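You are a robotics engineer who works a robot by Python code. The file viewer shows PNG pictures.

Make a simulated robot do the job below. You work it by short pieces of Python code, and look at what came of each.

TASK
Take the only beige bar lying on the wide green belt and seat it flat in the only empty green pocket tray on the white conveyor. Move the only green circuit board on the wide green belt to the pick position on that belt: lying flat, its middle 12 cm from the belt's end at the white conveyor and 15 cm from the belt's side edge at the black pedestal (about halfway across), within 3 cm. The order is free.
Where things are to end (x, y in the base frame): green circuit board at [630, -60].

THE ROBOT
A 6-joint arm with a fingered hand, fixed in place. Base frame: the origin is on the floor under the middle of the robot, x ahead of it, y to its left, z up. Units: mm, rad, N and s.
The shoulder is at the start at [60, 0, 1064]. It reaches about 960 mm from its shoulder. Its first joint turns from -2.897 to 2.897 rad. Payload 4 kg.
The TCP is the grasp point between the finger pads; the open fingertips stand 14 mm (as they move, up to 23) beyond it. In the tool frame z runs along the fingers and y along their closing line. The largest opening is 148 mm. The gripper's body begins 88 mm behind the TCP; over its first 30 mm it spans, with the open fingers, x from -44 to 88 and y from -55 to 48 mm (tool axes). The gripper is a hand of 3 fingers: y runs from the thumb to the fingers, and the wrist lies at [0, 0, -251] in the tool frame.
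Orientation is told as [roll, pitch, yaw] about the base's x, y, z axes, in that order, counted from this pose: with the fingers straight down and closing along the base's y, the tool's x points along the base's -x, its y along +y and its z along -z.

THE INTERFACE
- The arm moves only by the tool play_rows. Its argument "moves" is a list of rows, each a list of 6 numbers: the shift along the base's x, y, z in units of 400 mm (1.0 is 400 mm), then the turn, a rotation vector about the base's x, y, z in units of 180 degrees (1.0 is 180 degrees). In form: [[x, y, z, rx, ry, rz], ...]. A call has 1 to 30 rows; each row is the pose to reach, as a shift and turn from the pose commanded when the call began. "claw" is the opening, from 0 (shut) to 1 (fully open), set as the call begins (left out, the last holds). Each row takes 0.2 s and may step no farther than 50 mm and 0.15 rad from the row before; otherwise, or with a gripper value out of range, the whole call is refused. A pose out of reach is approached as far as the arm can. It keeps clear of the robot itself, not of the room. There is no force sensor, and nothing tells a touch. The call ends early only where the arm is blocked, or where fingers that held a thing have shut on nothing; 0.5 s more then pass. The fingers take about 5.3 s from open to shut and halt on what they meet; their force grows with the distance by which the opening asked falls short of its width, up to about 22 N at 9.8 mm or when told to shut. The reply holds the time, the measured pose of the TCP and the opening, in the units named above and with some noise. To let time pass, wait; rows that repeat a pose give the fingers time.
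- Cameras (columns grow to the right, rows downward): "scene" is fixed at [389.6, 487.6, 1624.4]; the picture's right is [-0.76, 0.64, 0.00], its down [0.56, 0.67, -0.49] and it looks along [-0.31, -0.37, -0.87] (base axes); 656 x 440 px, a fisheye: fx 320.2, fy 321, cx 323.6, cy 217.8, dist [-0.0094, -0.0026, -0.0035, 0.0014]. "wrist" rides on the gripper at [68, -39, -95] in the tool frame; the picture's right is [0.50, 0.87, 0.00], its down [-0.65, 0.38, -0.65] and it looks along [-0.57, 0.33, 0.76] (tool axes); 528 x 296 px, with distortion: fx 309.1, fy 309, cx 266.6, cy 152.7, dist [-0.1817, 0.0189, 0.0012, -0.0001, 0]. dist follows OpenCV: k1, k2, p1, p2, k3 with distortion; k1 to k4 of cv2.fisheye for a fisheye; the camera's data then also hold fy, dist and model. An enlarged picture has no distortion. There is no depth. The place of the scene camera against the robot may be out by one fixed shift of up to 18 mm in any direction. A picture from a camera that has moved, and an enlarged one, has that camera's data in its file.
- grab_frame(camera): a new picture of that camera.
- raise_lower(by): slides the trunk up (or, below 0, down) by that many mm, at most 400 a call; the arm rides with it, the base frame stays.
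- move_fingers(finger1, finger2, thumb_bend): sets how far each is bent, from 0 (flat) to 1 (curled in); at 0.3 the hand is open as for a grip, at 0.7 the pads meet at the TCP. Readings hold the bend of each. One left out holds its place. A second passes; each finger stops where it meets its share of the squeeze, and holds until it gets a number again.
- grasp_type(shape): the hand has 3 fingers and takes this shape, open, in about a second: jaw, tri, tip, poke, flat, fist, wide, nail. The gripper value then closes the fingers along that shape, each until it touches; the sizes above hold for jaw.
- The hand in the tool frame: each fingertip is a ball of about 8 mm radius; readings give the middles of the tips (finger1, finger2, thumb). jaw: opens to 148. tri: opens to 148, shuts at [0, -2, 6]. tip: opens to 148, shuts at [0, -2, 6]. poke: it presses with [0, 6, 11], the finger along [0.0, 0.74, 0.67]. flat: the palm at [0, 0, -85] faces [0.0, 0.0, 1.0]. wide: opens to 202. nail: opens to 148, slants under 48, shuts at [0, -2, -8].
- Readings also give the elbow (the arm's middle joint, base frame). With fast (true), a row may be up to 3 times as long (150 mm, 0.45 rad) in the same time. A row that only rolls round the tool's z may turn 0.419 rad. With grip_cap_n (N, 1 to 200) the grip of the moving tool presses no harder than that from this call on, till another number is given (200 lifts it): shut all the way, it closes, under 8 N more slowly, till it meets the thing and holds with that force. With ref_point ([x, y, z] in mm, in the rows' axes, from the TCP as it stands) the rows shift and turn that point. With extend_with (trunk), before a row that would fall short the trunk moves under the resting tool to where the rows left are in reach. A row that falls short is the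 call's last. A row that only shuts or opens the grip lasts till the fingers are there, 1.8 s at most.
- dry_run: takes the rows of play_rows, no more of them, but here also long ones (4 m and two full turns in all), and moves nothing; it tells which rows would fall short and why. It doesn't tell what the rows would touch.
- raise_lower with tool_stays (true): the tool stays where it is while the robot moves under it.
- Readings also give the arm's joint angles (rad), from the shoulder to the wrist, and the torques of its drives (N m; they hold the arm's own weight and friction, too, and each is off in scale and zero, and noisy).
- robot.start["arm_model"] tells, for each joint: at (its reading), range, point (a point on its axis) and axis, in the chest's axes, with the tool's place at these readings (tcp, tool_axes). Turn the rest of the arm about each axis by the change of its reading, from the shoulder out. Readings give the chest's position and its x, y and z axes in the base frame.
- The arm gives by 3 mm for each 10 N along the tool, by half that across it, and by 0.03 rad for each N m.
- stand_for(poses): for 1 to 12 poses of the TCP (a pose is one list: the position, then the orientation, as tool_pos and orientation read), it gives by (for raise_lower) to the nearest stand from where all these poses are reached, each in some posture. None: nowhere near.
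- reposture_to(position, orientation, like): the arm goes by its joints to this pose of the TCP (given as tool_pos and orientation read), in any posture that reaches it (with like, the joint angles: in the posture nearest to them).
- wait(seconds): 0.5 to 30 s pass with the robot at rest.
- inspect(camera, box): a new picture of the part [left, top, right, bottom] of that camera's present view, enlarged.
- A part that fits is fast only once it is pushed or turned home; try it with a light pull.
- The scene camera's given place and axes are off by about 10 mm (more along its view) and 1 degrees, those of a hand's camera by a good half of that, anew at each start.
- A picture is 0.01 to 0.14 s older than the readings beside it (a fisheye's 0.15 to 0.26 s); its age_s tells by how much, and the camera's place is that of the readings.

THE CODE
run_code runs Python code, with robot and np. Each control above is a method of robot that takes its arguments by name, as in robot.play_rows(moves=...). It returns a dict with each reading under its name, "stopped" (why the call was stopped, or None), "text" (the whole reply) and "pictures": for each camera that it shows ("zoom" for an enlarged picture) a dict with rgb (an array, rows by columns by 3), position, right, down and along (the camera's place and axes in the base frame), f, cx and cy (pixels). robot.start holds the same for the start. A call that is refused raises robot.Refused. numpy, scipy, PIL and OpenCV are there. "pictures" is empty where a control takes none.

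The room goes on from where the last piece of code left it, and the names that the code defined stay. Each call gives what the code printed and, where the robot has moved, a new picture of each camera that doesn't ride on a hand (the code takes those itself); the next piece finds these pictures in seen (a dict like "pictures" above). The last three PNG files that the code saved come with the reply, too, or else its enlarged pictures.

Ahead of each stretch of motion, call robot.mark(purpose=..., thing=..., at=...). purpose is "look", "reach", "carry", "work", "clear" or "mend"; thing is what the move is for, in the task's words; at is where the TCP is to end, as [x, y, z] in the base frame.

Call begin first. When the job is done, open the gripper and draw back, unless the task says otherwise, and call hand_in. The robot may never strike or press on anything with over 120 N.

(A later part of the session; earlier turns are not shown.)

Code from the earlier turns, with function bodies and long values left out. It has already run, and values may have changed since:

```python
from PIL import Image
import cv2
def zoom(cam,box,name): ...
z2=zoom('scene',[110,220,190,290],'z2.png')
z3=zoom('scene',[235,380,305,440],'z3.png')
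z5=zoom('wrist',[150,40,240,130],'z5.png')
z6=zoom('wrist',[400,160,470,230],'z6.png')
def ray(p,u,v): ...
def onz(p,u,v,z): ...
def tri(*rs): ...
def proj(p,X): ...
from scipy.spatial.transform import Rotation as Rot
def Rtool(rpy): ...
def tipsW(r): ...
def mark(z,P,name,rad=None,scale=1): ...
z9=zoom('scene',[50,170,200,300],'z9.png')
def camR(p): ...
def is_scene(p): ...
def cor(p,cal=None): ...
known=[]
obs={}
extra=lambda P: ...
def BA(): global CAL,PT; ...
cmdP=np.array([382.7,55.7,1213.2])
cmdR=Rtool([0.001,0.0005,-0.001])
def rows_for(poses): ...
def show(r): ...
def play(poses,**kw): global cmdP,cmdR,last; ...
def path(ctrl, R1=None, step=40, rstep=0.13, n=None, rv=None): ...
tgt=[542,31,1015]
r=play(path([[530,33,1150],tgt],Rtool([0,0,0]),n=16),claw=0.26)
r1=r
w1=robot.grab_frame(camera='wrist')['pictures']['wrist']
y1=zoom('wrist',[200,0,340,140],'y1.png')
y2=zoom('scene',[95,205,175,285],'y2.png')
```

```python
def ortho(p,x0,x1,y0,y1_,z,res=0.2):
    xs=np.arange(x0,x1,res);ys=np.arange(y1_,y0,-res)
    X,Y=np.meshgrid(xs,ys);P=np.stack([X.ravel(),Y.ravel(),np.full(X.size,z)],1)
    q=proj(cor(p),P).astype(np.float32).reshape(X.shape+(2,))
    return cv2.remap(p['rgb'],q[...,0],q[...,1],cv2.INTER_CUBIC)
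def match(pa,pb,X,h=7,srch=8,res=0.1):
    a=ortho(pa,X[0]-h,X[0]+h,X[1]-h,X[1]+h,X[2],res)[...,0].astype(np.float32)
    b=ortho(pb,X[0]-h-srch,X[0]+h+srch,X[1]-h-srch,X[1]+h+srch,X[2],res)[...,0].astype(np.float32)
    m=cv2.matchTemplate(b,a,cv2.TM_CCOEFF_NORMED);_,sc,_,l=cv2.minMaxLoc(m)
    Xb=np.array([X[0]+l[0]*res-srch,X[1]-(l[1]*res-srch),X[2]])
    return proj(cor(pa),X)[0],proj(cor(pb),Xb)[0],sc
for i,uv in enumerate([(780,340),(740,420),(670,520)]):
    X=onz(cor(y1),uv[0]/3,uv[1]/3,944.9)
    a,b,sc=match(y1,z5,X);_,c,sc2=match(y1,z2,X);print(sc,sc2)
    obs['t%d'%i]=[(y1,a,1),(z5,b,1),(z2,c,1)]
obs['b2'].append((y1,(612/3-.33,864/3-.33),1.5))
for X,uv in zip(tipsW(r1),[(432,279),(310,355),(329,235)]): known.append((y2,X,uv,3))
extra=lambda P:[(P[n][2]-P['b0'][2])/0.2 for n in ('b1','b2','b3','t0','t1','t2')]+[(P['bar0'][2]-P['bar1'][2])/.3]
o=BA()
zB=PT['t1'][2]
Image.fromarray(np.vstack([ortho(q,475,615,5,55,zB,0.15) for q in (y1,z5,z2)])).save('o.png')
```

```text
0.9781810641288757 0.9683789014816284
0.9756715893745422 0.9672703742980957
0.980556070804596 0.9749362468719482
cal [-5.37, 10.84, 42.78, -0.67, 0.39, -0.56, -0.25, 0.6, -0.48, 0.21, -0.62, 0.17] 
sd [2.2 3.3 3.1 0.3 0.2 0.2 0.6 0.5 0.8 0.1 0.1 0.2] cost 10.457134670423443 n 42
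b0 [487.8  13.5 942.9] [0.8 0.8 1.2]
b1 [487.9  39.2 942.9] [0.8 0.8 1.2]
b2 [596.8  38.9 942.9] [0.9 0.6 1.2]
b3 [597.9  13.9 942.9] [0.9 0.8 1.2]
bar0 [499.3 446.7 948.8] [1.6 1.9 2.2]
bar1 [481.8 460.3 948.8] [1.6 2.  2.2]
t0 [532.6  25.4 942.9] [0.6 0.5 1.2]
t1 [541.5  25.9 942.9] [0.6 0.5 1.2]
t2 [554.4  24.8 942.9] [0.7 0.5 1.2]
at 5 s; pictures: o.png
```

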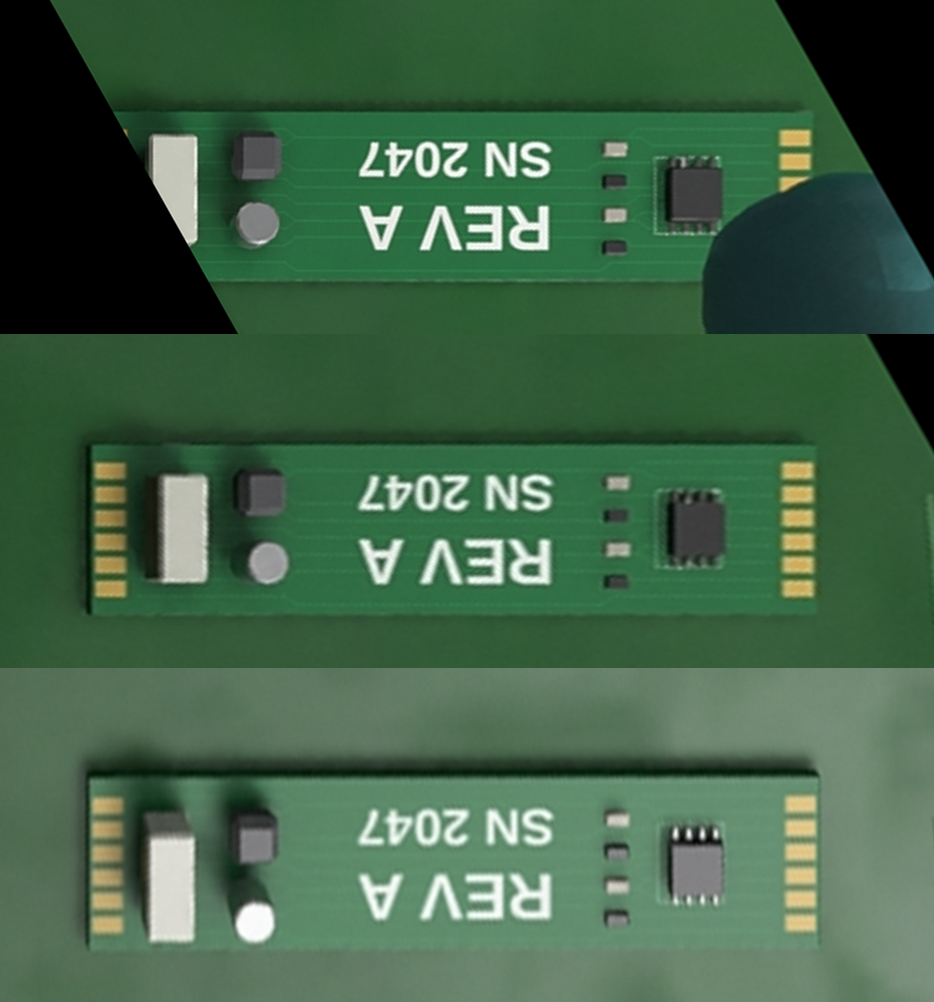

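```python
robot.mark(purpose='reach',thing='green circuit board',at=[542,33.5,941])
r=play(path([[542.5,33.6,980],[542.5,33.6,948]],step=20),claw=0.318);show(r)
r2=r
w2=robot.grab_frame(camera='wrist')['pictures']['wrist']
mark(cor(w2),np.array([PT[n] for n in PT]),'w2.png',None,2)
y3=zoom('scene',[115,220,180,285],'y3.png')
```

```text
stopped None
time_s 7.0
tool_pos [542.0, 34.3, 948.6]
orientation [0.001, 0.001, -0.002]
gripper_width 47.8
bend [0.61, 0.61, 0.5]
fingertips [[27.4, 16.4, -7.3], [-26.4, 15.2, -8.1], [-0.4, -30.8, -8.2]]
joint angles [-0.07, 0.525, 0.0, 1.794, -0.253, 0.958, -1.754]
joint torques [0.57, -17.12, -0.13, -5.62, 0.1, -0.04, 0.08]
chest position [0.8, 1.0, 1063.6]
y3.png (656, 656, 3) {'position': array([ 389.6,  487.6, 1624.4]), 'right': array([-0.8,  0.6,  0. ]), 'down': array([ 0.6,  0.7, -0.5]), 'along': array([-0.3, -0.4, -0.9]), 'f': 2185.0, 'cx': 1709.1, 'cy': 45.2, 'age_s': 0.168}
at 7 s; pictures: scene, w2.png, y3.png
```

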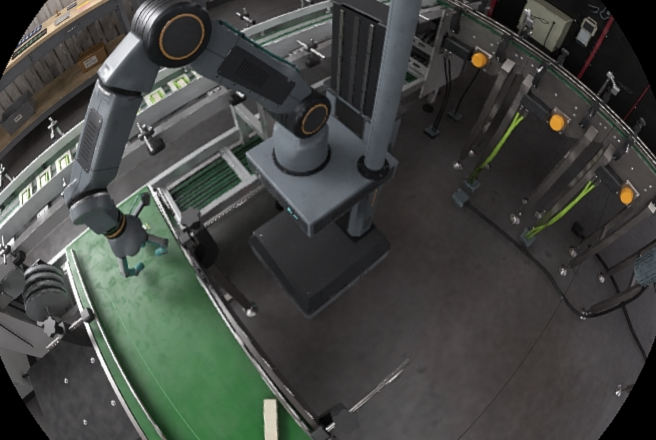

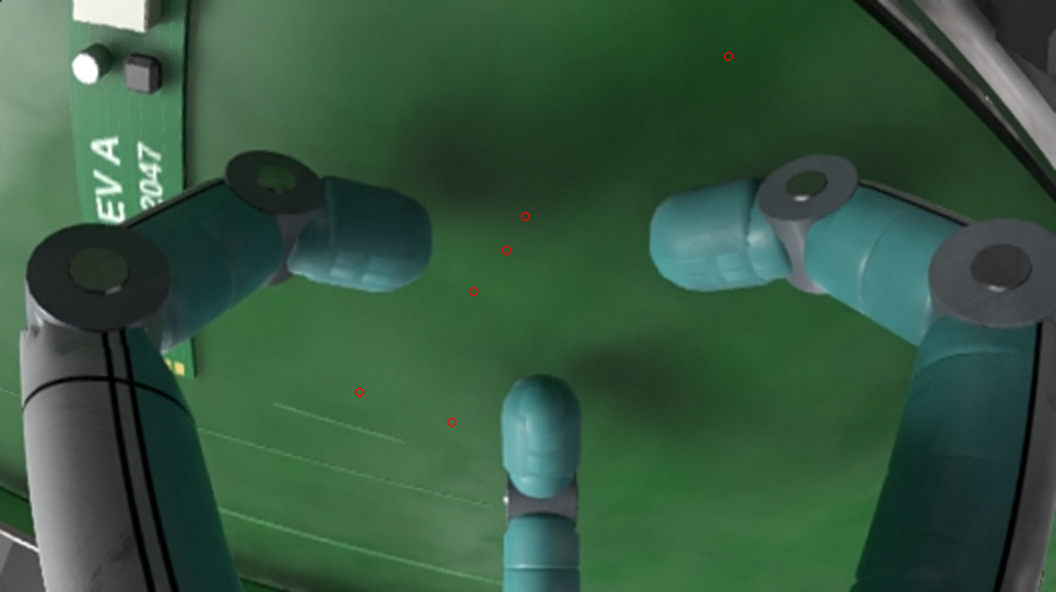

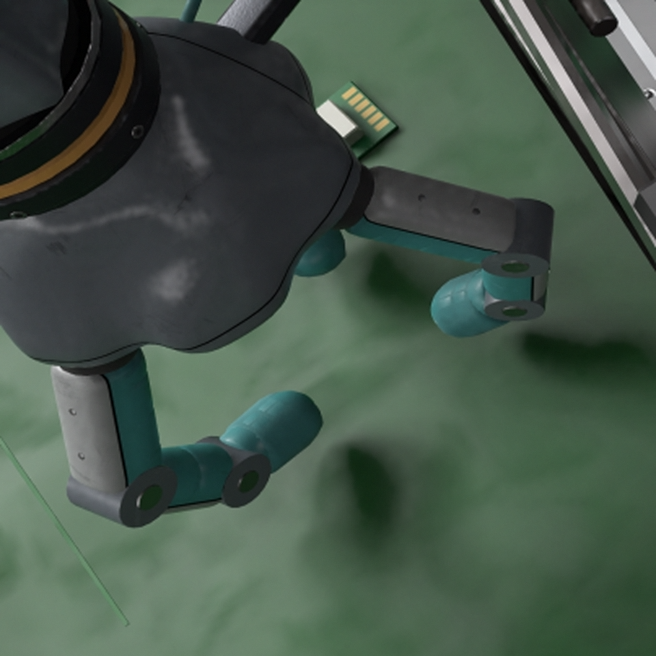

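```python
w2b=robot.grab_frame(camera='wrist')['pictures']['wrist']
y4=zoom('wrist',[0,0,200,200],'y4.png')
y5=zoom('scene',[235,380,305,440],'y5.png')
ims=[ortho(q,460,720,-100,120,zB,0.4) for q in (w1,w2b,y4,y3)]
Image.fromarray(np.vstack([np.hstack(ims[:2]),np.hstack(ims[2:])])).save('o.png')
```

```text
y4.png (296, 528, 3) {'position': array([ 475.6,   -4. , 1043.2]), 'right': array([-0.5,  0.9,  0. ]), 'down': array([0.7, 0.4, 0.7]), 'along': array([ 0.6,  0.3, -0.8]), 'f': 339.5, 'cx': 415.5, 'cy': 233.0, 'age_s': 0.1}
y5.png (656, 656, 3) {'position': array([ 389.6,  487.6, 1624.4]), 'right': array([-0.8,  0.6,  0. ]), 'down': array([ 0.6,  0.7, -0.5]), 'along': array([-0.3, -0.4, -0.9]), 'f': 2115.7, 'cx': 761.7, 'cy': -1176.0, 'age_s': 0.168}
at 7 s; pictures: y4.png, y5.png, o.png
```

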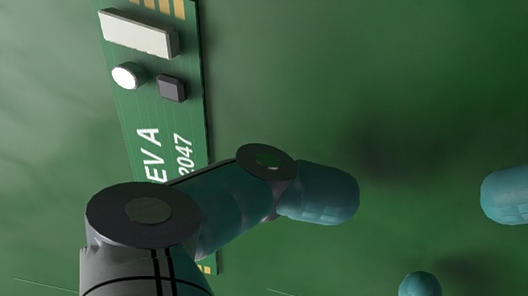

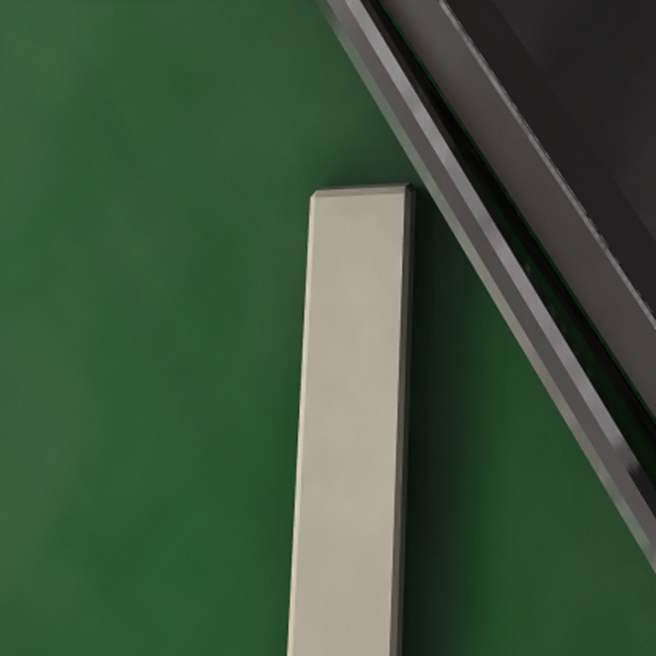

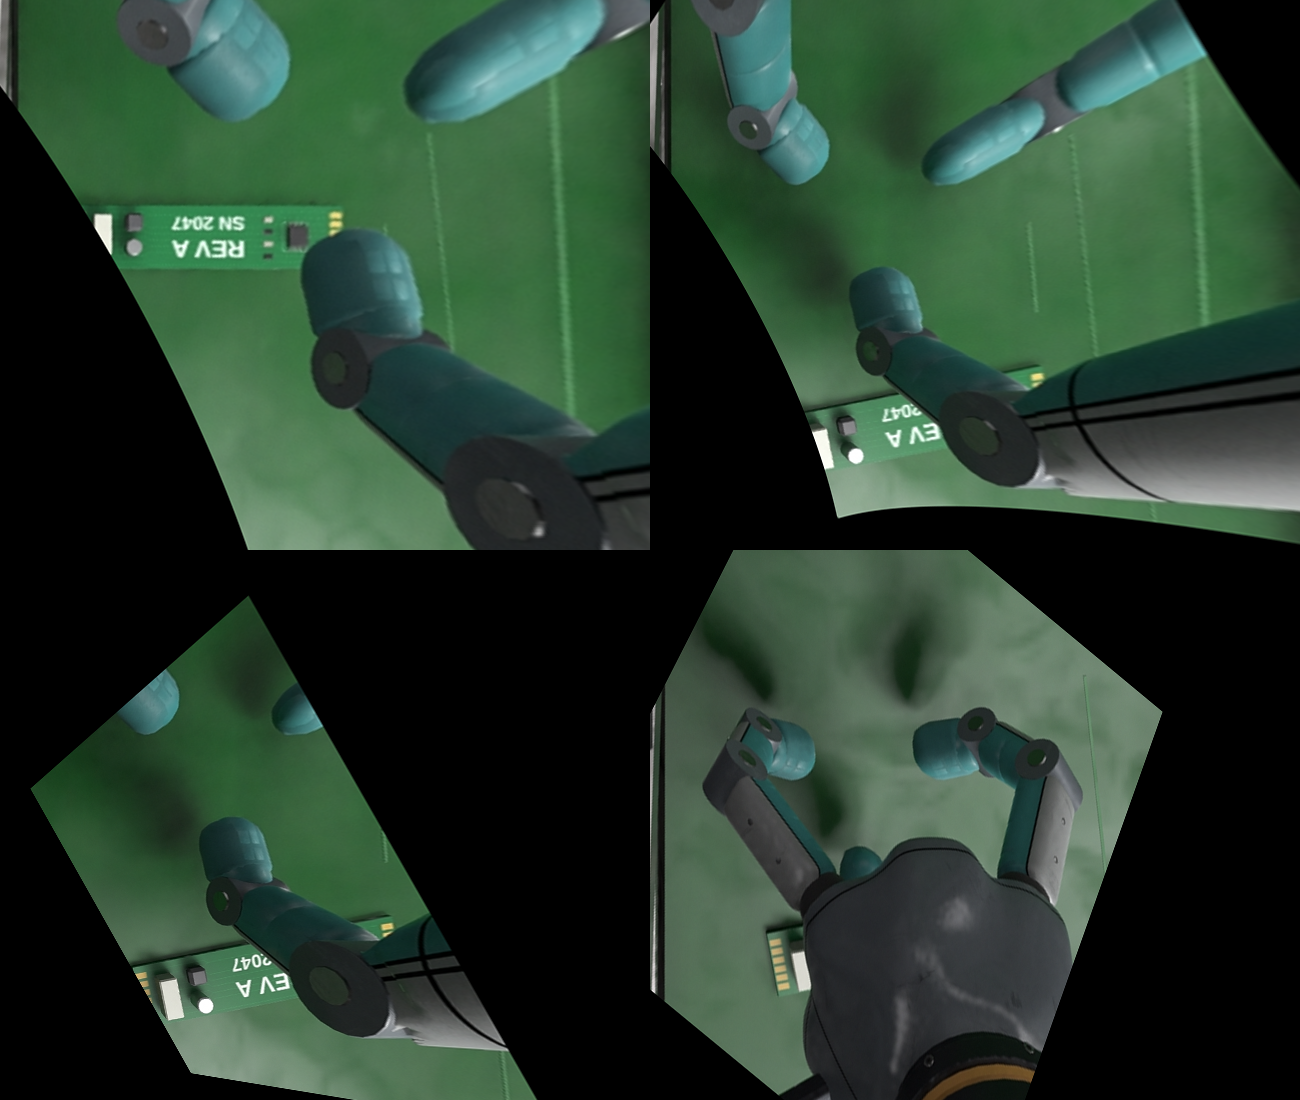

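```python
import time
time.sleep(0.5)
w2c=robot.grab_frame(camera='wrist')['pictures']['wrist']
y6=zoom('scene',[105,205,180,280],'y6.png')
ims=[ortho(q,480,660,-110,10,zB,0.3) for q in (w2,w2b,w2c,y6)]
Image.fromarray(np.vstack([np.hstack(ims[:2]),np.hstack(ims[2:])])).save('o.png')
```

```text
y6.png (656, 656, 3) {'position': array([ 389.6,  487.6, 1624.4]), 'right': array([-0.8,  0.6,  0. ]), 'down': array([ 0.6,  0.7, -0.5]), 'along': array([-0.3, -0.4, -0.9]), 'f': 1870.5, 'cx': 1558.4, 'cy': 151.5, 'age_s': 0.168}
at 7 s; pictures: y6.png, o.png
```

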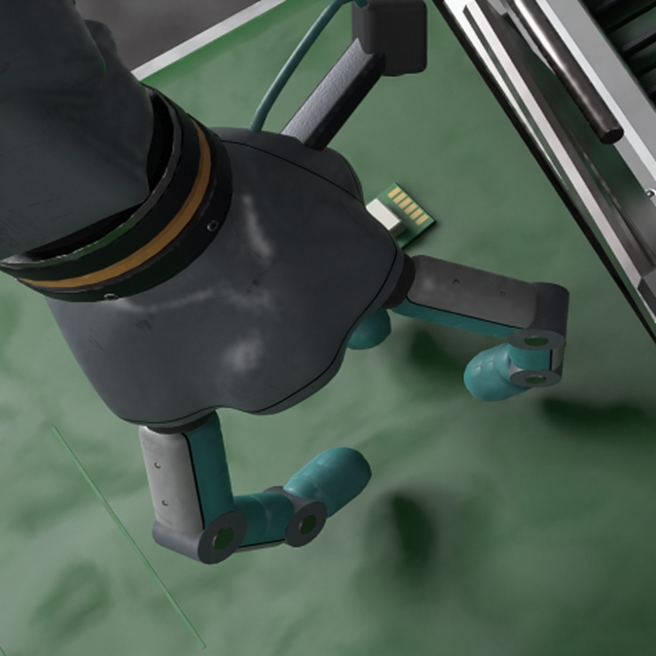

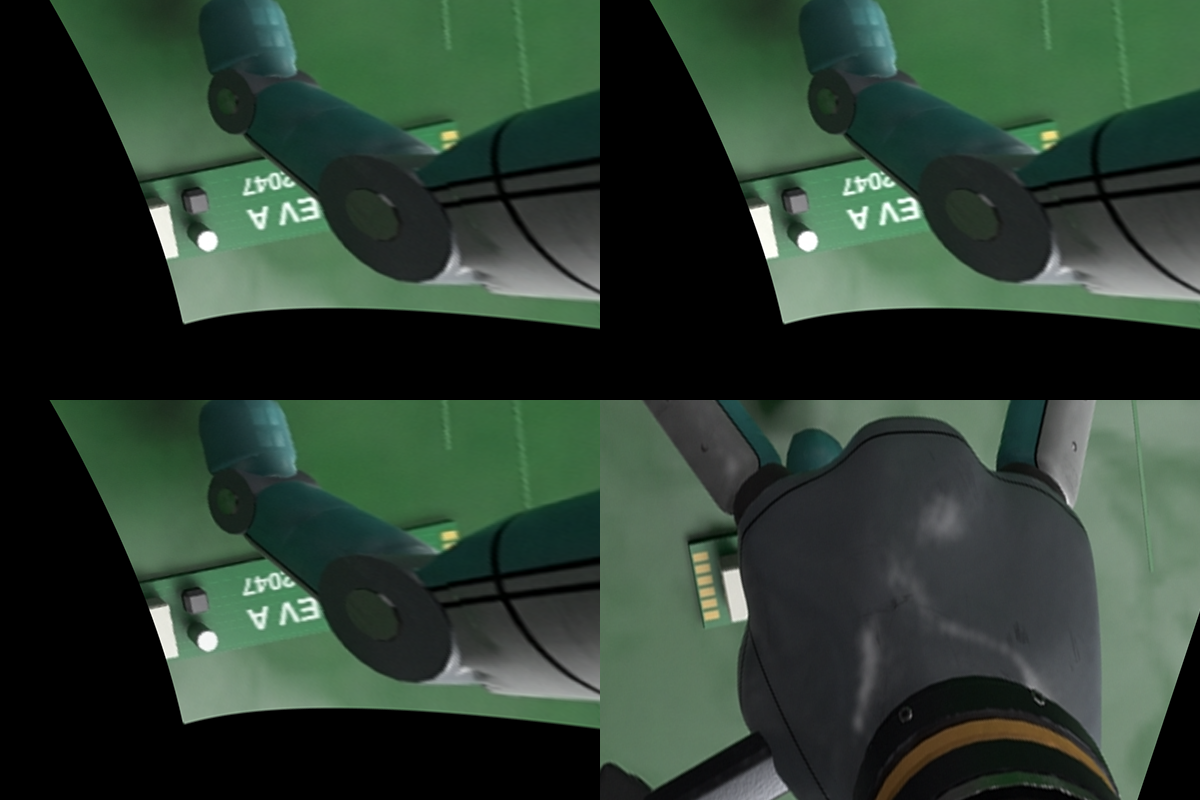

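```python
r=robot.wait(seconds=0.5);show(r)
w3=robot.grab_frame(camera='wrist')['pictures']['wrist']
y7=zoom('wrist',[0,0,200,200],'y7.png')
y8=zoom('scene',[105,205,180,280],'y8.png')
ims=[ortho(q,480,660,-110,10,zB,0.3) for q in (y4,y7,w3,y8)]
Image.fromarray(np.vstack([np.hstack(ims[:2]),np.hstack(ims[2:])])).save('o.png')
```

```text
stopped None
time_s 7.5
tool_pos [541.9, 34.4, 948.7]
orientation [0.001, 0.001, -0.002]
gripper_width 47.8
bend [0.61, 0.61, 0.5]
fingertips [[27.4, 16.4, -7.3], [-26.4, 15.2, -8.1], [-0.4, -30.8, -8.2]]
joint angles [-0.07, 0.525, 0.0, 1.796, -0.253, 0.958, -1.754]
joint torques [0.4, -17.68, -0.16, -5.74, 0.01, 0.03, 0.02]
chest position [0.8, 1.0, 1063.6]
y7.png (296, 528, 3) {'position': array([ 475.4,   -4. , 1043.2]), 'right': array([-0.5,  0.9,  0. ]), 'down': array([0.7, 0.4, 0.7]), 'along': array([ 0.6,  0.3, -0.8]), 'f': 339.5, 'cx': 415.5, 'cy': 233.0, 'age_s': 0.107}
y8.png (656, 656, 3) {'position': array([ 389.6,  487.6, 1624.4]), 'right': array([-0.8,  0.6,  0. ]), 'down': array([ 0.6,  0.7, -0.5]), 'along': array([-0.3, -0.4, -0.9]), 'f': 1870.5, 'cx': 1558.4, 'cy': 151.5, 'age_s': 0.176}
at 7 s; pictures: scene, y7.png, y8.png, o.png
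```

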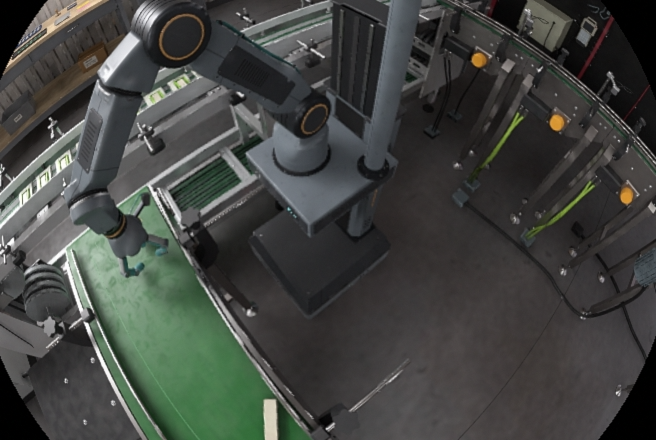

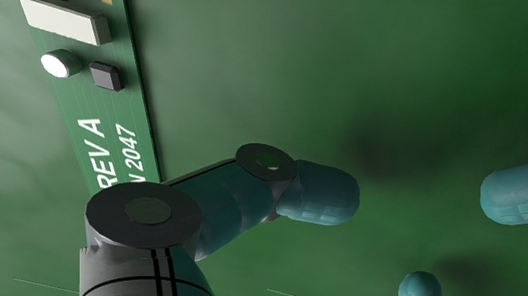

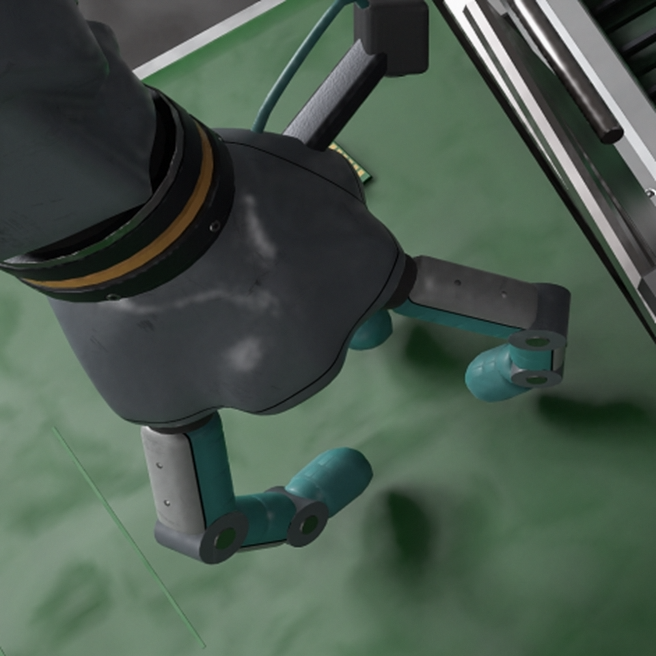

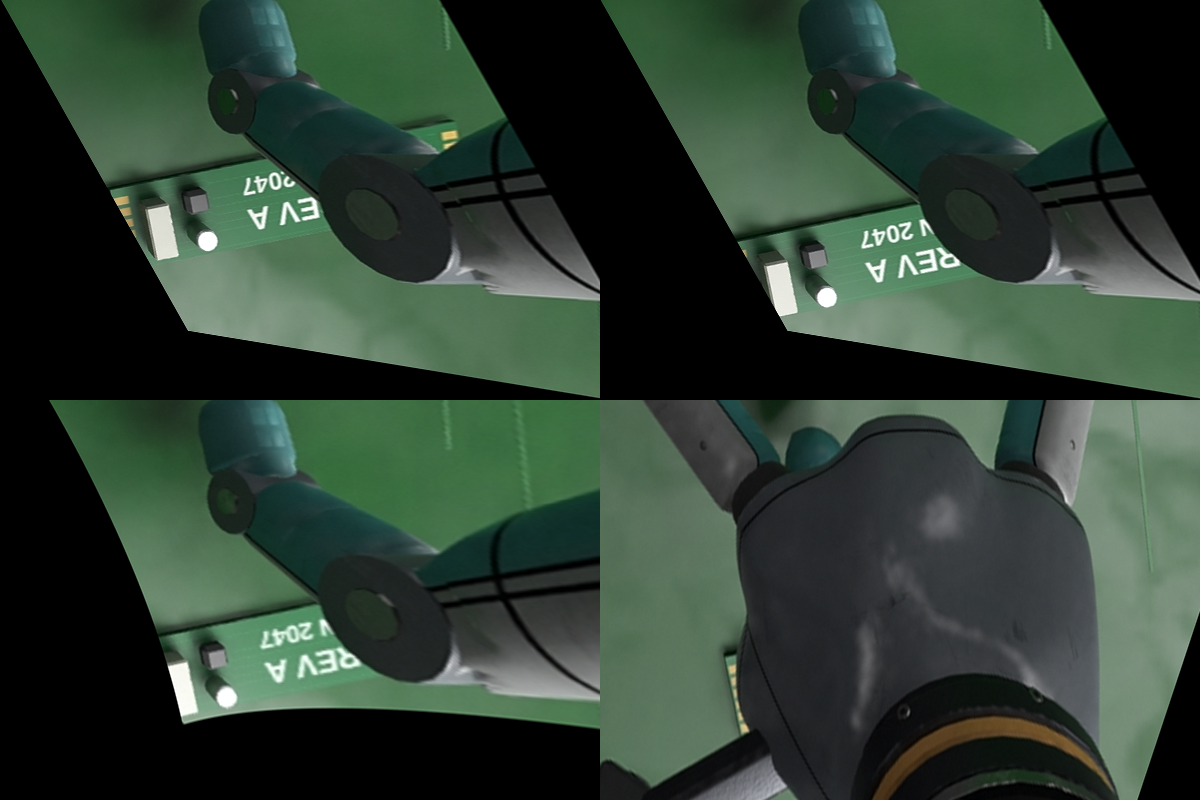

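```python
# template in board frame (centre 543,25.6, yaw 0) from the close view
def board_pose(pic,guess,z=None,box=(-20,2,-10,10)):
    z=zB if z is None else z
    U,V=np.meshgrid(np.arange(box[0],box[1],0.2),np.arange(box[2],box[3],0.2))
    def samp(p_,c,zz):
        a=np.radians(c[2]);X=c[0]+U*np.cos(a)-V*np.sin(a);Y=c[1]+U*np.sin(a)+V*np.cos(a)
        q=proj(cor(p_),np.stack([X.ravel(),Y.ravel(),np.full(X.size,zz)],1)).astype(np.float32).reshape(U.shape+(2,))
        im=cv2.remap(p_['rgb'][...,0].astype(np.float32),q[...,0],q[...,1],cv2.INTER_LINEAR);return im
    from scipy.optimize import minimize
    c=np.array(guess,float)
    for sg in (6,3,1):
        T=cv2.GaussianBlur(samp(y1,(543,25.6,0),zB),(0,0),sg).ravel()
        f=lambda c:-np.corrcoef(T,cv2.GaussianBlur(samp(pic,c,z),(0,0),sg).ravel())[0,1]
        o=minimize(f,c,method='Nelder-Mead',options=dict(initial_simplex=np.vstack([c,c+np.eye(3)]),xatol=.02,fatol=1e-5));c=o.x
    return c,-o.fun
print(board_pose(y7,(573,-67,12.3)),board_pose(w3,(573,-67,12.3)))
for uv in [(127,0),(160,182)]: print(onz(cor(y7),*uv,zB))
print(onz(cor(y8),371,178,zB))
```

```text
(array([572.8, -64.6,  11.6]), np.float64(0.9793517961580314)) (array([572.7, -64.7,  11.6]), np.float64(0.94614970048479))
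[520.6 -61.5 942.9]
[575.2 -51.  942.9]
[517.5 -65.7 942.9]
at 7 s; pictures: none, as the robot has not moved
```

```python
robot.mark(purpose='reach',thing='green circuit board',at=[571,-58,941])
r=play(path([[543,30,995],[571,-58.3,1005],[571,-58.3,948]],Rtool([-0.001,-0.001,np.radians(11.4)+0.002]),n=8));show(r)
r4=r
w4=robot.grab_frame(camera='wrist')['pictures']['wrist']
y9=zoom('wrist',[170,40,370,230],'y9.png')
Image.fromarray(w4['rgb']).resize((1056,592),Image.LANCZOS).save('w.png')
y10=zoom('scene',[95,200,165,270],'y10.png')
for z in (941,942,943,944): print(z,board_pose(y9,(572.8,-64.6,11.5),z),board_pose(y7,(572.8,-64.6,11.5),z))
print(tipsW(r))
```

```text
stopped None
time_s 9.5
tool_pos [569.7, -57.5, 947.8]
orientation [0.002, 0.0, 0.198]
gripper_width 47.8
bend [0.61, 0.61, 0.5]
fingertips [[27.4, 16.4, -7.3], [-26.4, 15.2, -8.1], [-0.4, -30.8, -8.2]]
joint angles [0.115, 0.588, 0.0, 1.677, -0.271, 1.023, -2.157]
joint torques [0.54, -18.58, -0.33, -5.72, 0.02, -0.03, 0.09]
chest position [0.9, 0.8, 1063.6]
y9.png (296, 528, 3) {'position': array([ 510.8, -110. , 1042.6]), 'right': array([-0.7,  0.8,  0. ]), 'down': array([0.6, 0.5, 0.7]), 'along': array([ 0.5,  0.4, -0.8]), 'f': 461.2, 'cx': 258.3, 'cy': 177.0, 'age_s': 0.123}
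y10.png (656, 656, 3) {'position': array([ 389.6,  487.6, 1624.4]), 'right': array([-0.8,  0.6,  0. ]), 'down': array([ 0.6,  0.7, -0.5]), 'along': array([-0.3, -0.4, -0.9]), 'f': 1916.9, 'cx': 1695.5, 'cy': 199.8, 'age_s': 0.191}
941 (array([573.3, -67.8,  11.6]), np.float64(0.9754997230200513)) (array([574.5, -65.7,  11.7]), np.float64(0.9902105343381435))
942 (array([572.7, -68.2,  11.6]), np.float64(0.9708961852830604)) (array([573.6, -65.1,  11.7]), np.float64(0.987317956571334))
943 (array([572.2, -68.7,  11.5]), np.float64(0.9601496445792219)) (array([572.7, -64.6,  11.6]), np.float64(0.9781970673840006))
944 (array([571.6, -69.1,  11.4]), np.float64(0.943522788922794)) (array([571.8, -64. ,  11.5]), np.float64(0.9628698161960375))
[[539.6 -46.8 955.1]
 [592.6 -37.4 955.9]
 [576.2 -87.6 955.9]]
at 9 s; pictures: scene, y9.png, w.png, y10.png
```

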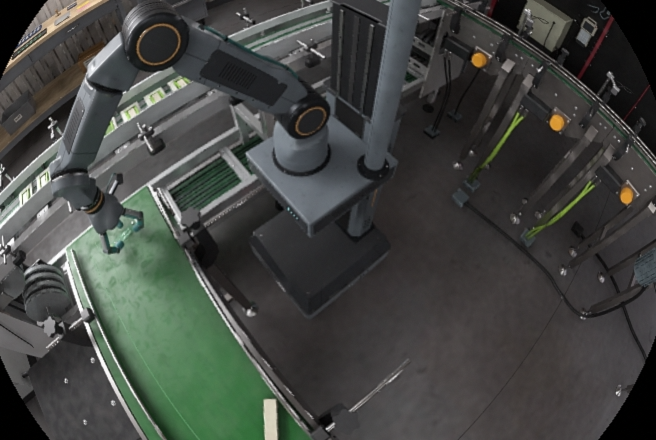

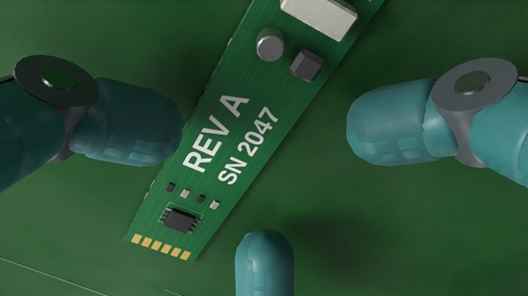

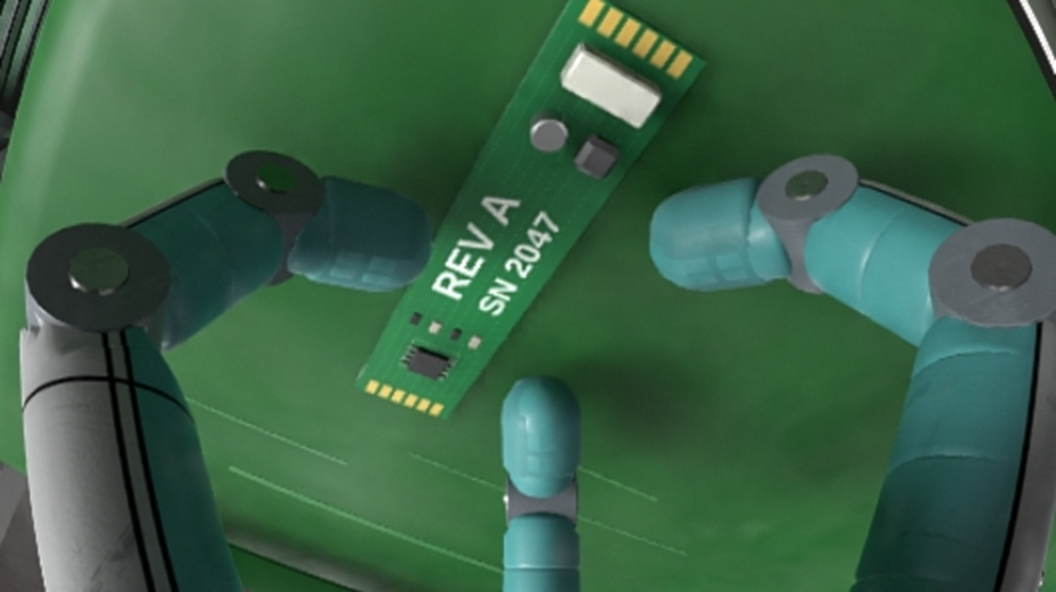

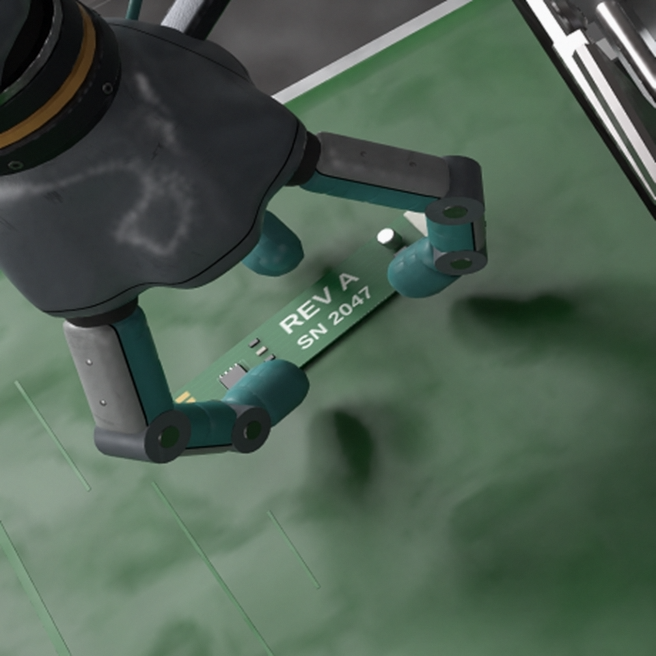

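```python
for i,(u_,v_) in enumerate([(-11,0),(-3,0)]):
    a_=np.radians(11.6);X=np.array([573.3+u_*np.cos(a_),-67.8+u_*np.sin(a_),941])
    a,b,sc=match(y9,y7,X,h=6,srch=6);_,c,sc2=match(y9,y10,X,h=6,srch=6);print(sc,sc2)
    obs['u%d'%i]=[(y9,a,1),(y7,b,1),(y10,c,1)]
obs['sc']=[(y10,(269,511),2),(w4,(656/2,498/2),1)]
del obs['sc']
extra=lambda P:[(P[n][2]-P['b0'][2])/0.2 for n in ('b1','b2','b3','t0','t1','t2','u0','u1')]+[(P['bar0'][2]-P['bar1'][2])/.3]
o=BA();print(o.fun)
```

```text
0.9764226078987122 0.9235780835151672
0.9685751795768738 0.9262531399726868
cal [-8.53, 4.54, 41.08, -1.34, 0.71, -0.61, -1.47, 0.4, -1.9, 0.08, -0.49, 0.7] 
sd [1.5 2.4 2.6 0.2 0.2 0.1 0.5 0.5 0.7 0.1 0.1 0.1] cost 20.419810860199632 n 50
b0 [488.7  14.  939.8] [0.7 0.8 0.7]
b1 [489.   39.7 939.8] [0.7 0.8 0.7]
b2 [598.9  39.  939.9] [0.7 0.6 0.7]
b3 [599.5  13.8 939.8] [0.8 0.8 0.7]
bar0 [501.2 448.6 951.6] [1.3 1.6 1.7]
bar1 [483.7 462.3 951.5] [1.3 1.7 1.7]
t0 [533.8  25.6 939.8] [0.5 0.5 0.7]
t1 [542.8  26.1 939.8] [0.5 0.5 0.7]
t2 [555.9  25.  939.8] [0.5 0.5 0.7]
u0 [563.7 -70.1 939.8] [0.5 0.5 0.7]
u1 [571.7 -68.5 939.8] [0.5 0.5 0.7]
[-0.7  0.3  2.6 -1.9  1.  -0.9 -0.5  0.1 -0.5  0.2 -1.2  1.8  0.6  1.
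  0.6 -0.4 -1.   0.3 -0.2 -0.9  1.2 -0.6  2.3  0.9 -0.7 -1.2 -0.8 -1.1
 -1.  -1.  -0.   0.2 -0.  -0.1  0.1 -0.5  0.1  0.6 -0.1  0.3  0.  -0.
 -0.  -0.3  0.  -0.1  0.   0.1  0.   0.1 -0.1 -0.4 -0.2 -0.1  0.4  0.2
 -0.2  0.3  0.  -0.2  0.4 -0.  -0.1  0.3 -0.1 -0.2  0.3  0.1 -0.1  0.2
 -0.  -0.   0.2 -0.1 -0.   0.8 -0.3 -1.  -0.   0.4  0.   0.6 -0.3 -0.9
 -0.   0.5 -0.1  0.1 -0.   0.1  0.1 -0.  -0.1 -0.   0.1]
at 9 s; pictures: none, as the robot has not moved
```

```python
P0=cmdP.copy()
r=play([(P0+np.array([1.5,-2.6,-3]),cmdR),(P0+np.array([1.9,-3.2,-7]),cmdR),(P0+np.array([1.9,-3.2,-10.3]),cmdR)]);show(r);print(cmdP)
y11=zoom('wrist',[170,40,370,230],'y11.png')
y12=zoom('scene',[105,210,160,265],'y12.png')
```

```text
stopped None
time_s 10.3
tool_pos [572.7, -62.0, 940.6]
orientation [0.0, -0.002, 0.198]
gripper_width 48.5
bend [0.61, 0.61, 0.5]
fingertips [[27.4, 16.4, -7.3], [-26.4, 15.2, -8.1], [-0.4, -30.8, -8.2]]
joint angles [0.12, 0.604, 0.0, 1.674, -0.267, 1.004, -2.157]
joint torques [0.19, -16.5, -0.24, -5.35, 0.02, -0.12, 0.1]
chest position [0.6, 0.8, 1063.7]
[572.9 -61.5 937.7]
y11.png (296, 528, 3) {'position': array([ 514.3, -113.3, 1034.6]), 'right': array([-0.7,  0.8, -0. ]), 'down': array([0.6, 0.5, 0.7]), 'along': array([ 0.5,  0.4, -0.8]), 'f': 461.2, 'cx': 258.3, 'cy': 177.0, 'age_s': 0.102}
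y12.png (656, 656, 3) {'position': array([ 389.6,  487.6, 1624.4]), 'right': array([-0.8,  0.6,  0. ]), 'down': array([ 0.6,  0.7, -0.5]), 'along': array([-0.3, -0.4, -0.9]), 'f': 2447.2, 'cx': 2028.0, 'cy': 145.3, 'age_s': 0.171}
at 10 s; pictures: scene, y11.png, y12.png
```

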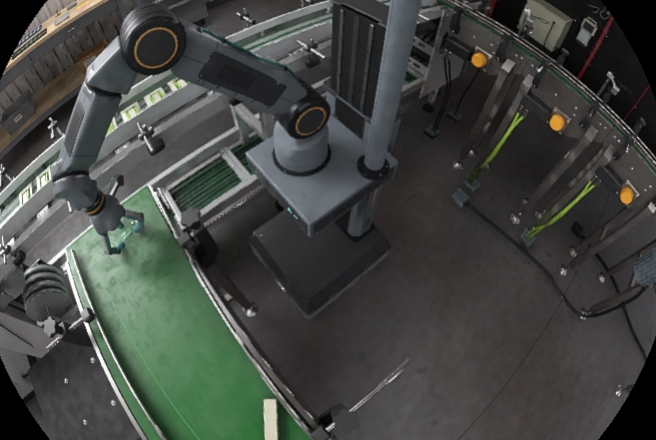

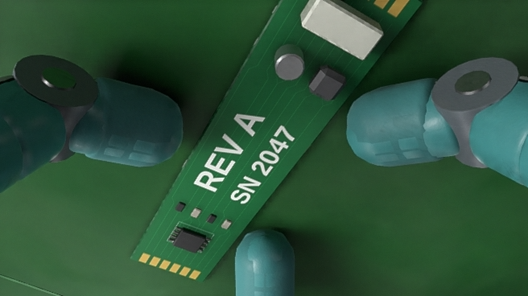

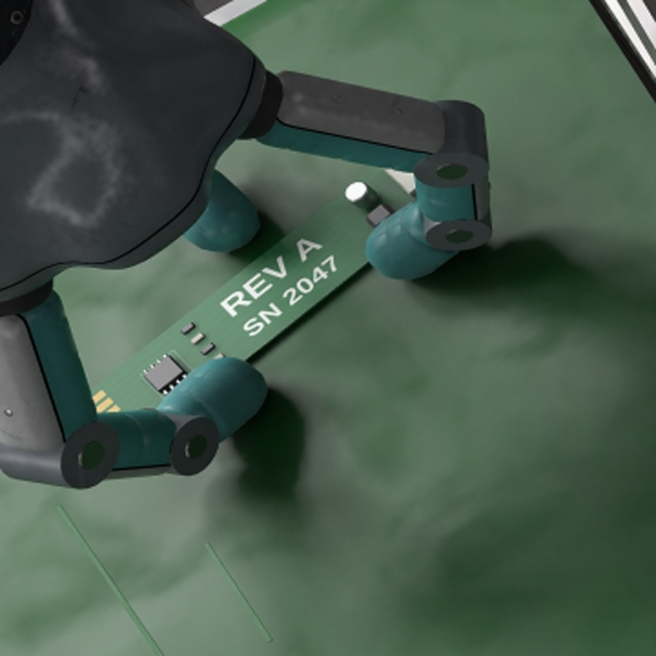

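```python
r=play([(cmdP,cmdR)],claw=0,grip_cap_n=5);show(r);print(r['text'])
y11=zoom('wrist',[170,40,370,230],'y11.png')
y12=zoom('scene',[105,210,160,265],'y12.png')
```

```text
stopped None
time_s 11.9
tool_pos [573.0, -60.7, 939.5]
orientation [0.0, -0.003, 0.198]
gripper_width 32.8
bend [0.69, 0.68, 0.54]
fingertips [[17.5, 11.9, -9.7], [-18.8, 11.9, -10.6], [0.4, -25.4, -8.0]]
joint angles [0.12, 0.606, 0.0, 1.674, -0.269, 1.002, -2.154]
joint torques [0.06, -17.76, -0.17, -5.09, 0.05, 0.03, 0.1]
chest position [0.7, 0.8, 1063.6]
time_s: 11.9
tool_pos: [573.0, -60.7, 939.5]
orientation: [0.0, -0.003, 0.198]
gripper_width: 32.8
shape: nail
bend: [0.69, 0.68, 0.54]
fingertips: [[17.5, 11.9, -9.7], [-18.8, 11.9, -10.6], [0.4, -25.4, -8.0]]
joint angles: [0.12, 0.606, 0.0, 1.674, -0.269, 1.002, -2.154]
joint torques: [0.06, -17.76, -0.17, -5.09, 0.05, 0.03, 0.1]
elbow: [310.9, -28.8, 1363.2]
joints allow a turn about the tool's z of: [5.061, -0.873]
trunk travel left (down, up): [-495.0, 95.0]
chest position: [0.7, 0.8, 1063.6]
chest axes: [[1.0, 0.0, -0.0004], [0.0, 1.0, -0.0003], [0.0004, 0.0003, 1.0]]
y11.png (296, 528, 3) {'position': array([ 514.7, -113.1, 1034.1]), 'right': array([-0.7,  0.8, -0. ]), 'down': array([0.6, 0.5, 0.7]), 'along': array([ 0.5,  0.4, -0.8]), 'f': 461.2, 'cx': 258.3, 'cy': 177.0, 'age_s': 0.095}
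y12.png (656, 656, 3) {'position': array([ 389.6,  487.6, 1624.4]), 'right': array([-0.8,  0.6,  0. ]), 'down': array([ 0.6,  0.7, -0.5]), 'along': array([-0.3, -0.4, -0.9]), 'f': 2447.2, 'cx': 2028.0, 'cy': 145.3, 'age_s': 0.164}
at 12 s; pictures: scene, y11.png, y12.png
```

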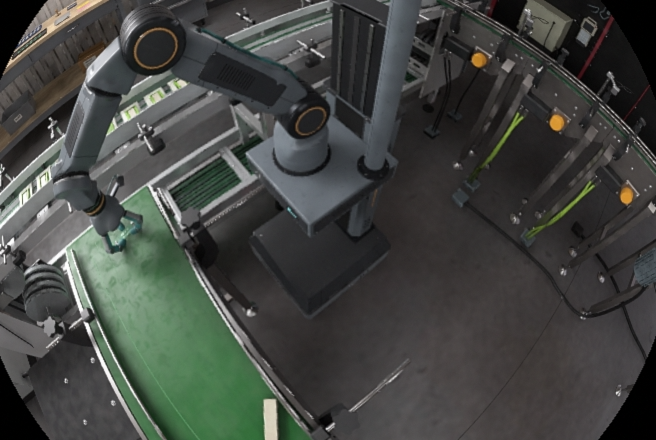

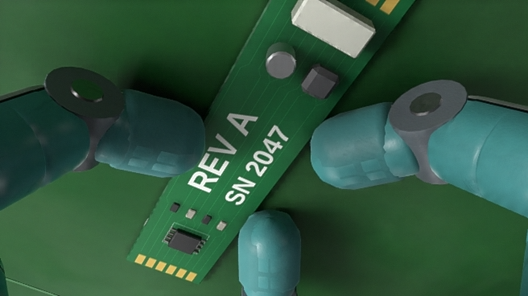

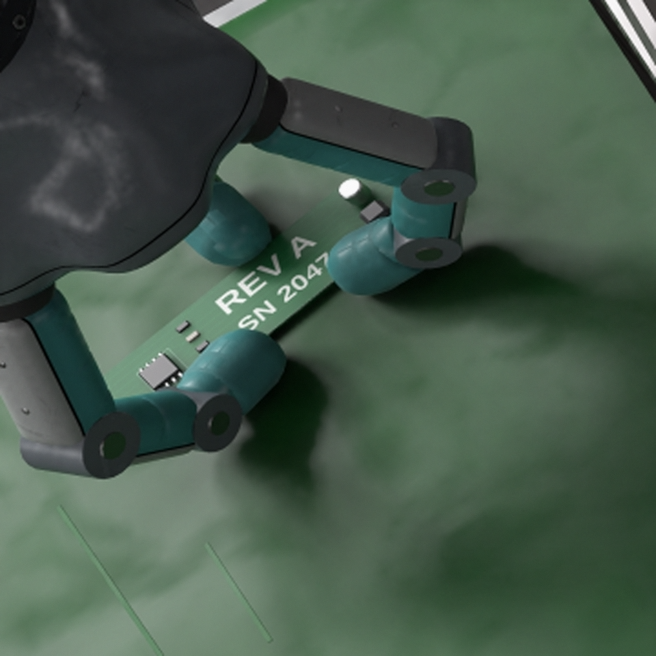

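```python
robot.mark(purpose='carry',thing='green circuit board',at=[628,-53,941])
P0=cmdP.copy()
r=play([(P0+np.array([0,0,8*k]),cmdR) for k in (1,2,3)]);show(r)
r5=r
y11=zoom('wrist',[170,40,370,230],'y11.png')
y12=zoom('scene',[100,205,160,265],'y12.png')
```

```text
stopped None
time_s 13.0
tool_pos [572.2, -61.6, 960.4]
orientation [0.001, -0.002, 0.198]
gripper_width 30.6
bend [0.69, 0.68, 0.53]
fingertips [[15.9, 12.0, -9.0], [-18.5, 11.8, -9.1], [-0.3, -26.8, -7.8]]
joint angles [0.119, 0.576, 0.0, 1.649, -0.286, 1.07, -2.176]
joint torques [1.02, -19.19, -0.32, -6.39, -0.09, 0.1, 0.01]
chest position [0.9, 0.8, 1063.6]
y11.png (296, 528, 3) {'position': array([ 513.3, -112.7, 1055.7]), 'right': array([-0.7,  0.8, -0. ]), 'down': array([0.6, 0.5, 0.7]), 'along': array([ 0.5,  0.4, -0.8]), 'f': 461.2, 'cx': 258.3, 'cy': 177.0, 'age_s': 0.124}
y12.png (656, 656, 3) {'position': array([ 389.6,  487.6, 1624.4]), 'right': array([-0.8,  0.6,  0. ]), 'down': array([ 0.6,  0.7, -0.5]), 'along': array([-0.3, -0.4, -0.9]), 'f': 2245.1, 'cx': 1918.7, 'cy': 179.9, 'age_s': 0.193}
at 13 s; pictures: scene, y11.png, y12.png
```

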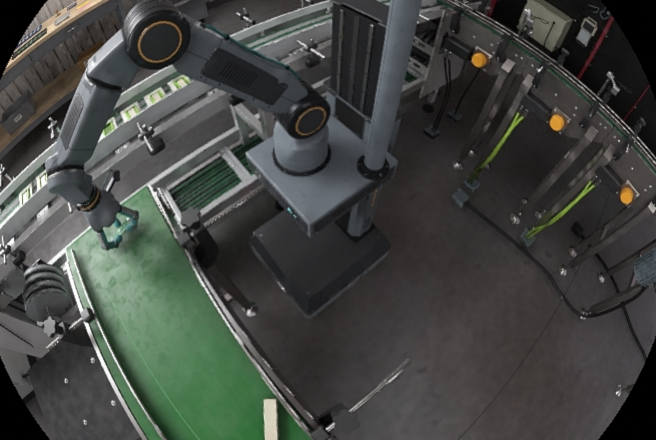

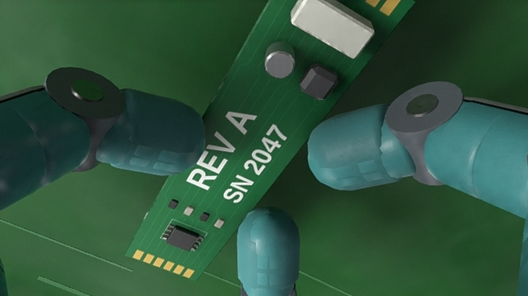

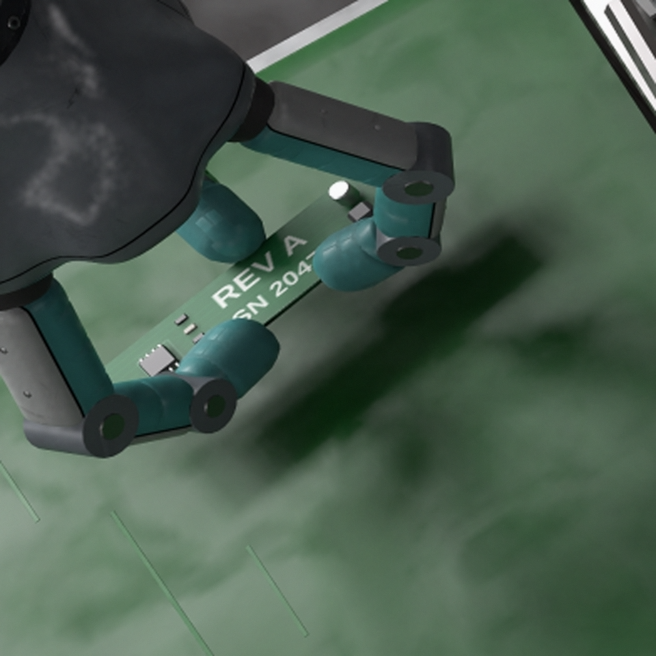

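```python
for uv in [(125,372),(484,172)]: print(onz(cor(z9),*uv,938))
r=play(path([[600,-57,966],[627,-52.5,966],[627,-52.5,939.5]],n=8));show(r)
y11=zoom('wrist',[170,0,370,230],'y11.png')
y12=zoom('scene',[85,220,145,280],'y12.png')
```

```text
[ 773. -160.  938.]
[ 463.3 -162.2  938. ]
stopped None
time_s 15.0
tool_pos [625.7, -52.2, 940.2]
orientation [0.001, -0.002, 0.198]
gripper_width 30.2
bend [0.68, 0.68, 0.53]
fingertips [[18.0, 12.1, -8.8], [-18.5, 11.8, -9.1], [-0.3, -26.8, -7.8]]
joint angles [0.094, 0.723, 0.0, 1.435, -0.312, 1.152, -2.176]
joint torques [0.69, -20.6, -0.21, -6.08, 0.1, -0.03, 0.08]
chest position [1.0, 0.8, 1063.6]
y11.png (296, 528, 3) {'position': array([ 568. , -104.8, 1036.5]), 'right': array([-0.7,  0.8, -0. ]), 'down': array([0.6, 0.5, 0.7]), 'along': array([ 0.5,  0.4, -0.8]), 'f': 373.9, 'cx': 259.2, 'cy': 199.5, 'age_s': 0.116}
y12.png (656, 656, 3) {'position': array([ 389.6,  487.6, 1624.4]), 'right': array([-0.8,  0.6,  0. ]), 'down': array([ 0.6,  0.7, -0.5]), 'along': array([-0.3, -0.4, -0.9]), 'f': 2033.7, 'cx': 1929.7, 'cy': 69.3, 'age_s': 0.185}
at 15 s; pictures: scene, y11.png, y12.png
```

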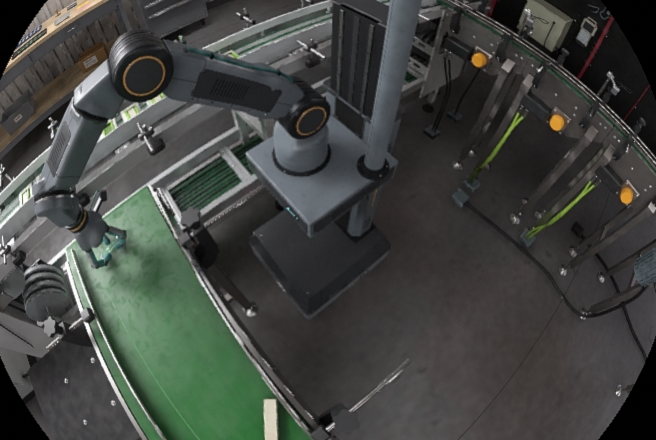

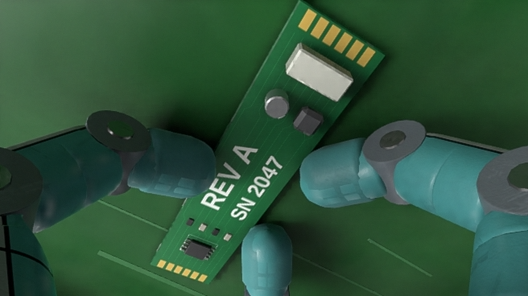

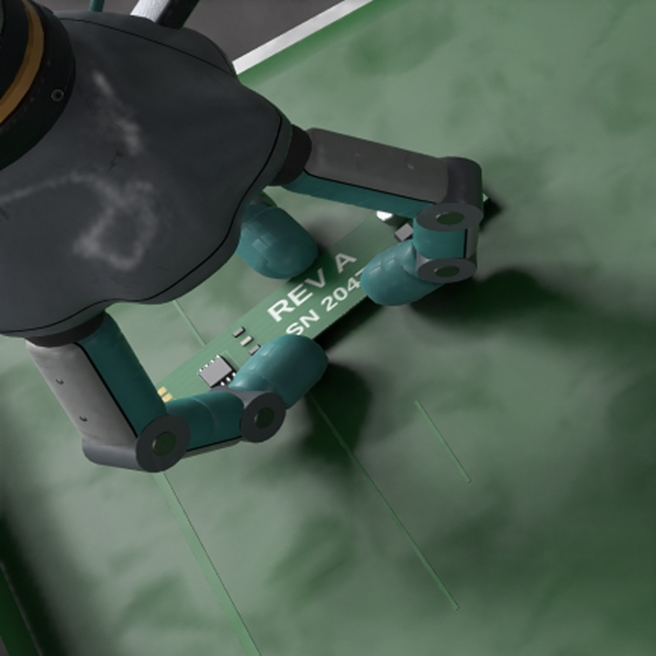

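```python
zt=PT['bar0'][2]
C=np.array([onz(cor(z6),*uv,zt) for uv in [(226,81),(279,66),(287,209),(238,219)]]);print(C,C.mean(0))
for uv in [(316,196),(295,655),(405,193),(391,655)]: print(onz(cor(z3),*uv,zt))
def dry(poses):
    r=robot.dry_run(moves=[[float(v) for v in row] for row in rows_for(poses)]);print(r['text']);print('--')
dry([(np.array([627,-52,1000]),cmdR),(np.array([525,498,955]),Rtool([0,0,0.925]))])
dry([(np.array([627,-52,1000]),cmdR),(np.array([505,-490,955]),Rtool([0,0,-1.571]))])
dry([(np.array([627,-52,1000]),cmdR)]+[(np.array([x,0,955]),cmdR) for x in range(680,790,10)])
y13=zoom('scene',[60,90,160,180],'y13.png')
```

```text
[[501.5 449.1 951.6]
 [483.7 461.8 951.6]
 [550.1 548.4 951.6]
 [567.4 533.7 951.6]] [525.7 498.3 951.6]
[501.2 448.5 951.6]
[555.8 519.9 951.6]
[483.7 462.4 951.6]
[538.8 534.3 951.6]
every row is in reach
fingertips at the last pose, as now bent (base frame): [[505.0, 491.0, 964.0], [526.0, 520.0, 964.0], [546.0, 483.0, 963.0]]
--
every row is in reach
fingertips at the last pose, as now bent (base frame): [[517.0, -472.0, 964.0], [517.0, -508.0, 964.0], [479.0, -490.0, 963.0]]
--
would fall short: row 10, 11, 12 (row 10: the arm is stretched; short by 5.0 mm and 0.0 rad; no clear posture reaches the last pose from here; it does with the tool turned by [0.105, -0.506, 0.0] rad about the base axes; with extend_with the robot looks for a place from which the rows are in reach)
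fingertips at the last pose, as now bent (base frame): [[760.0, 8.0, 964.0], [795.0, 16.0, 964.0], [785.0, -25.0, 963.0]]
--
y13.png (656, 656, 3) {'position': array([ 389.6,  487.6, 1624.4]), 'right': array([-0.8,  0.6,  0. ]), 'down': array([ 0.6,  0.7, -0.5]), 'along': array([-0.3, -0.4, -0.9]), 'f': 1043.6, 'cx': 1246.1, 'cy': 697.3, 'age_s': 0.185}
at 15 s; pictures: scene, y13.png
```

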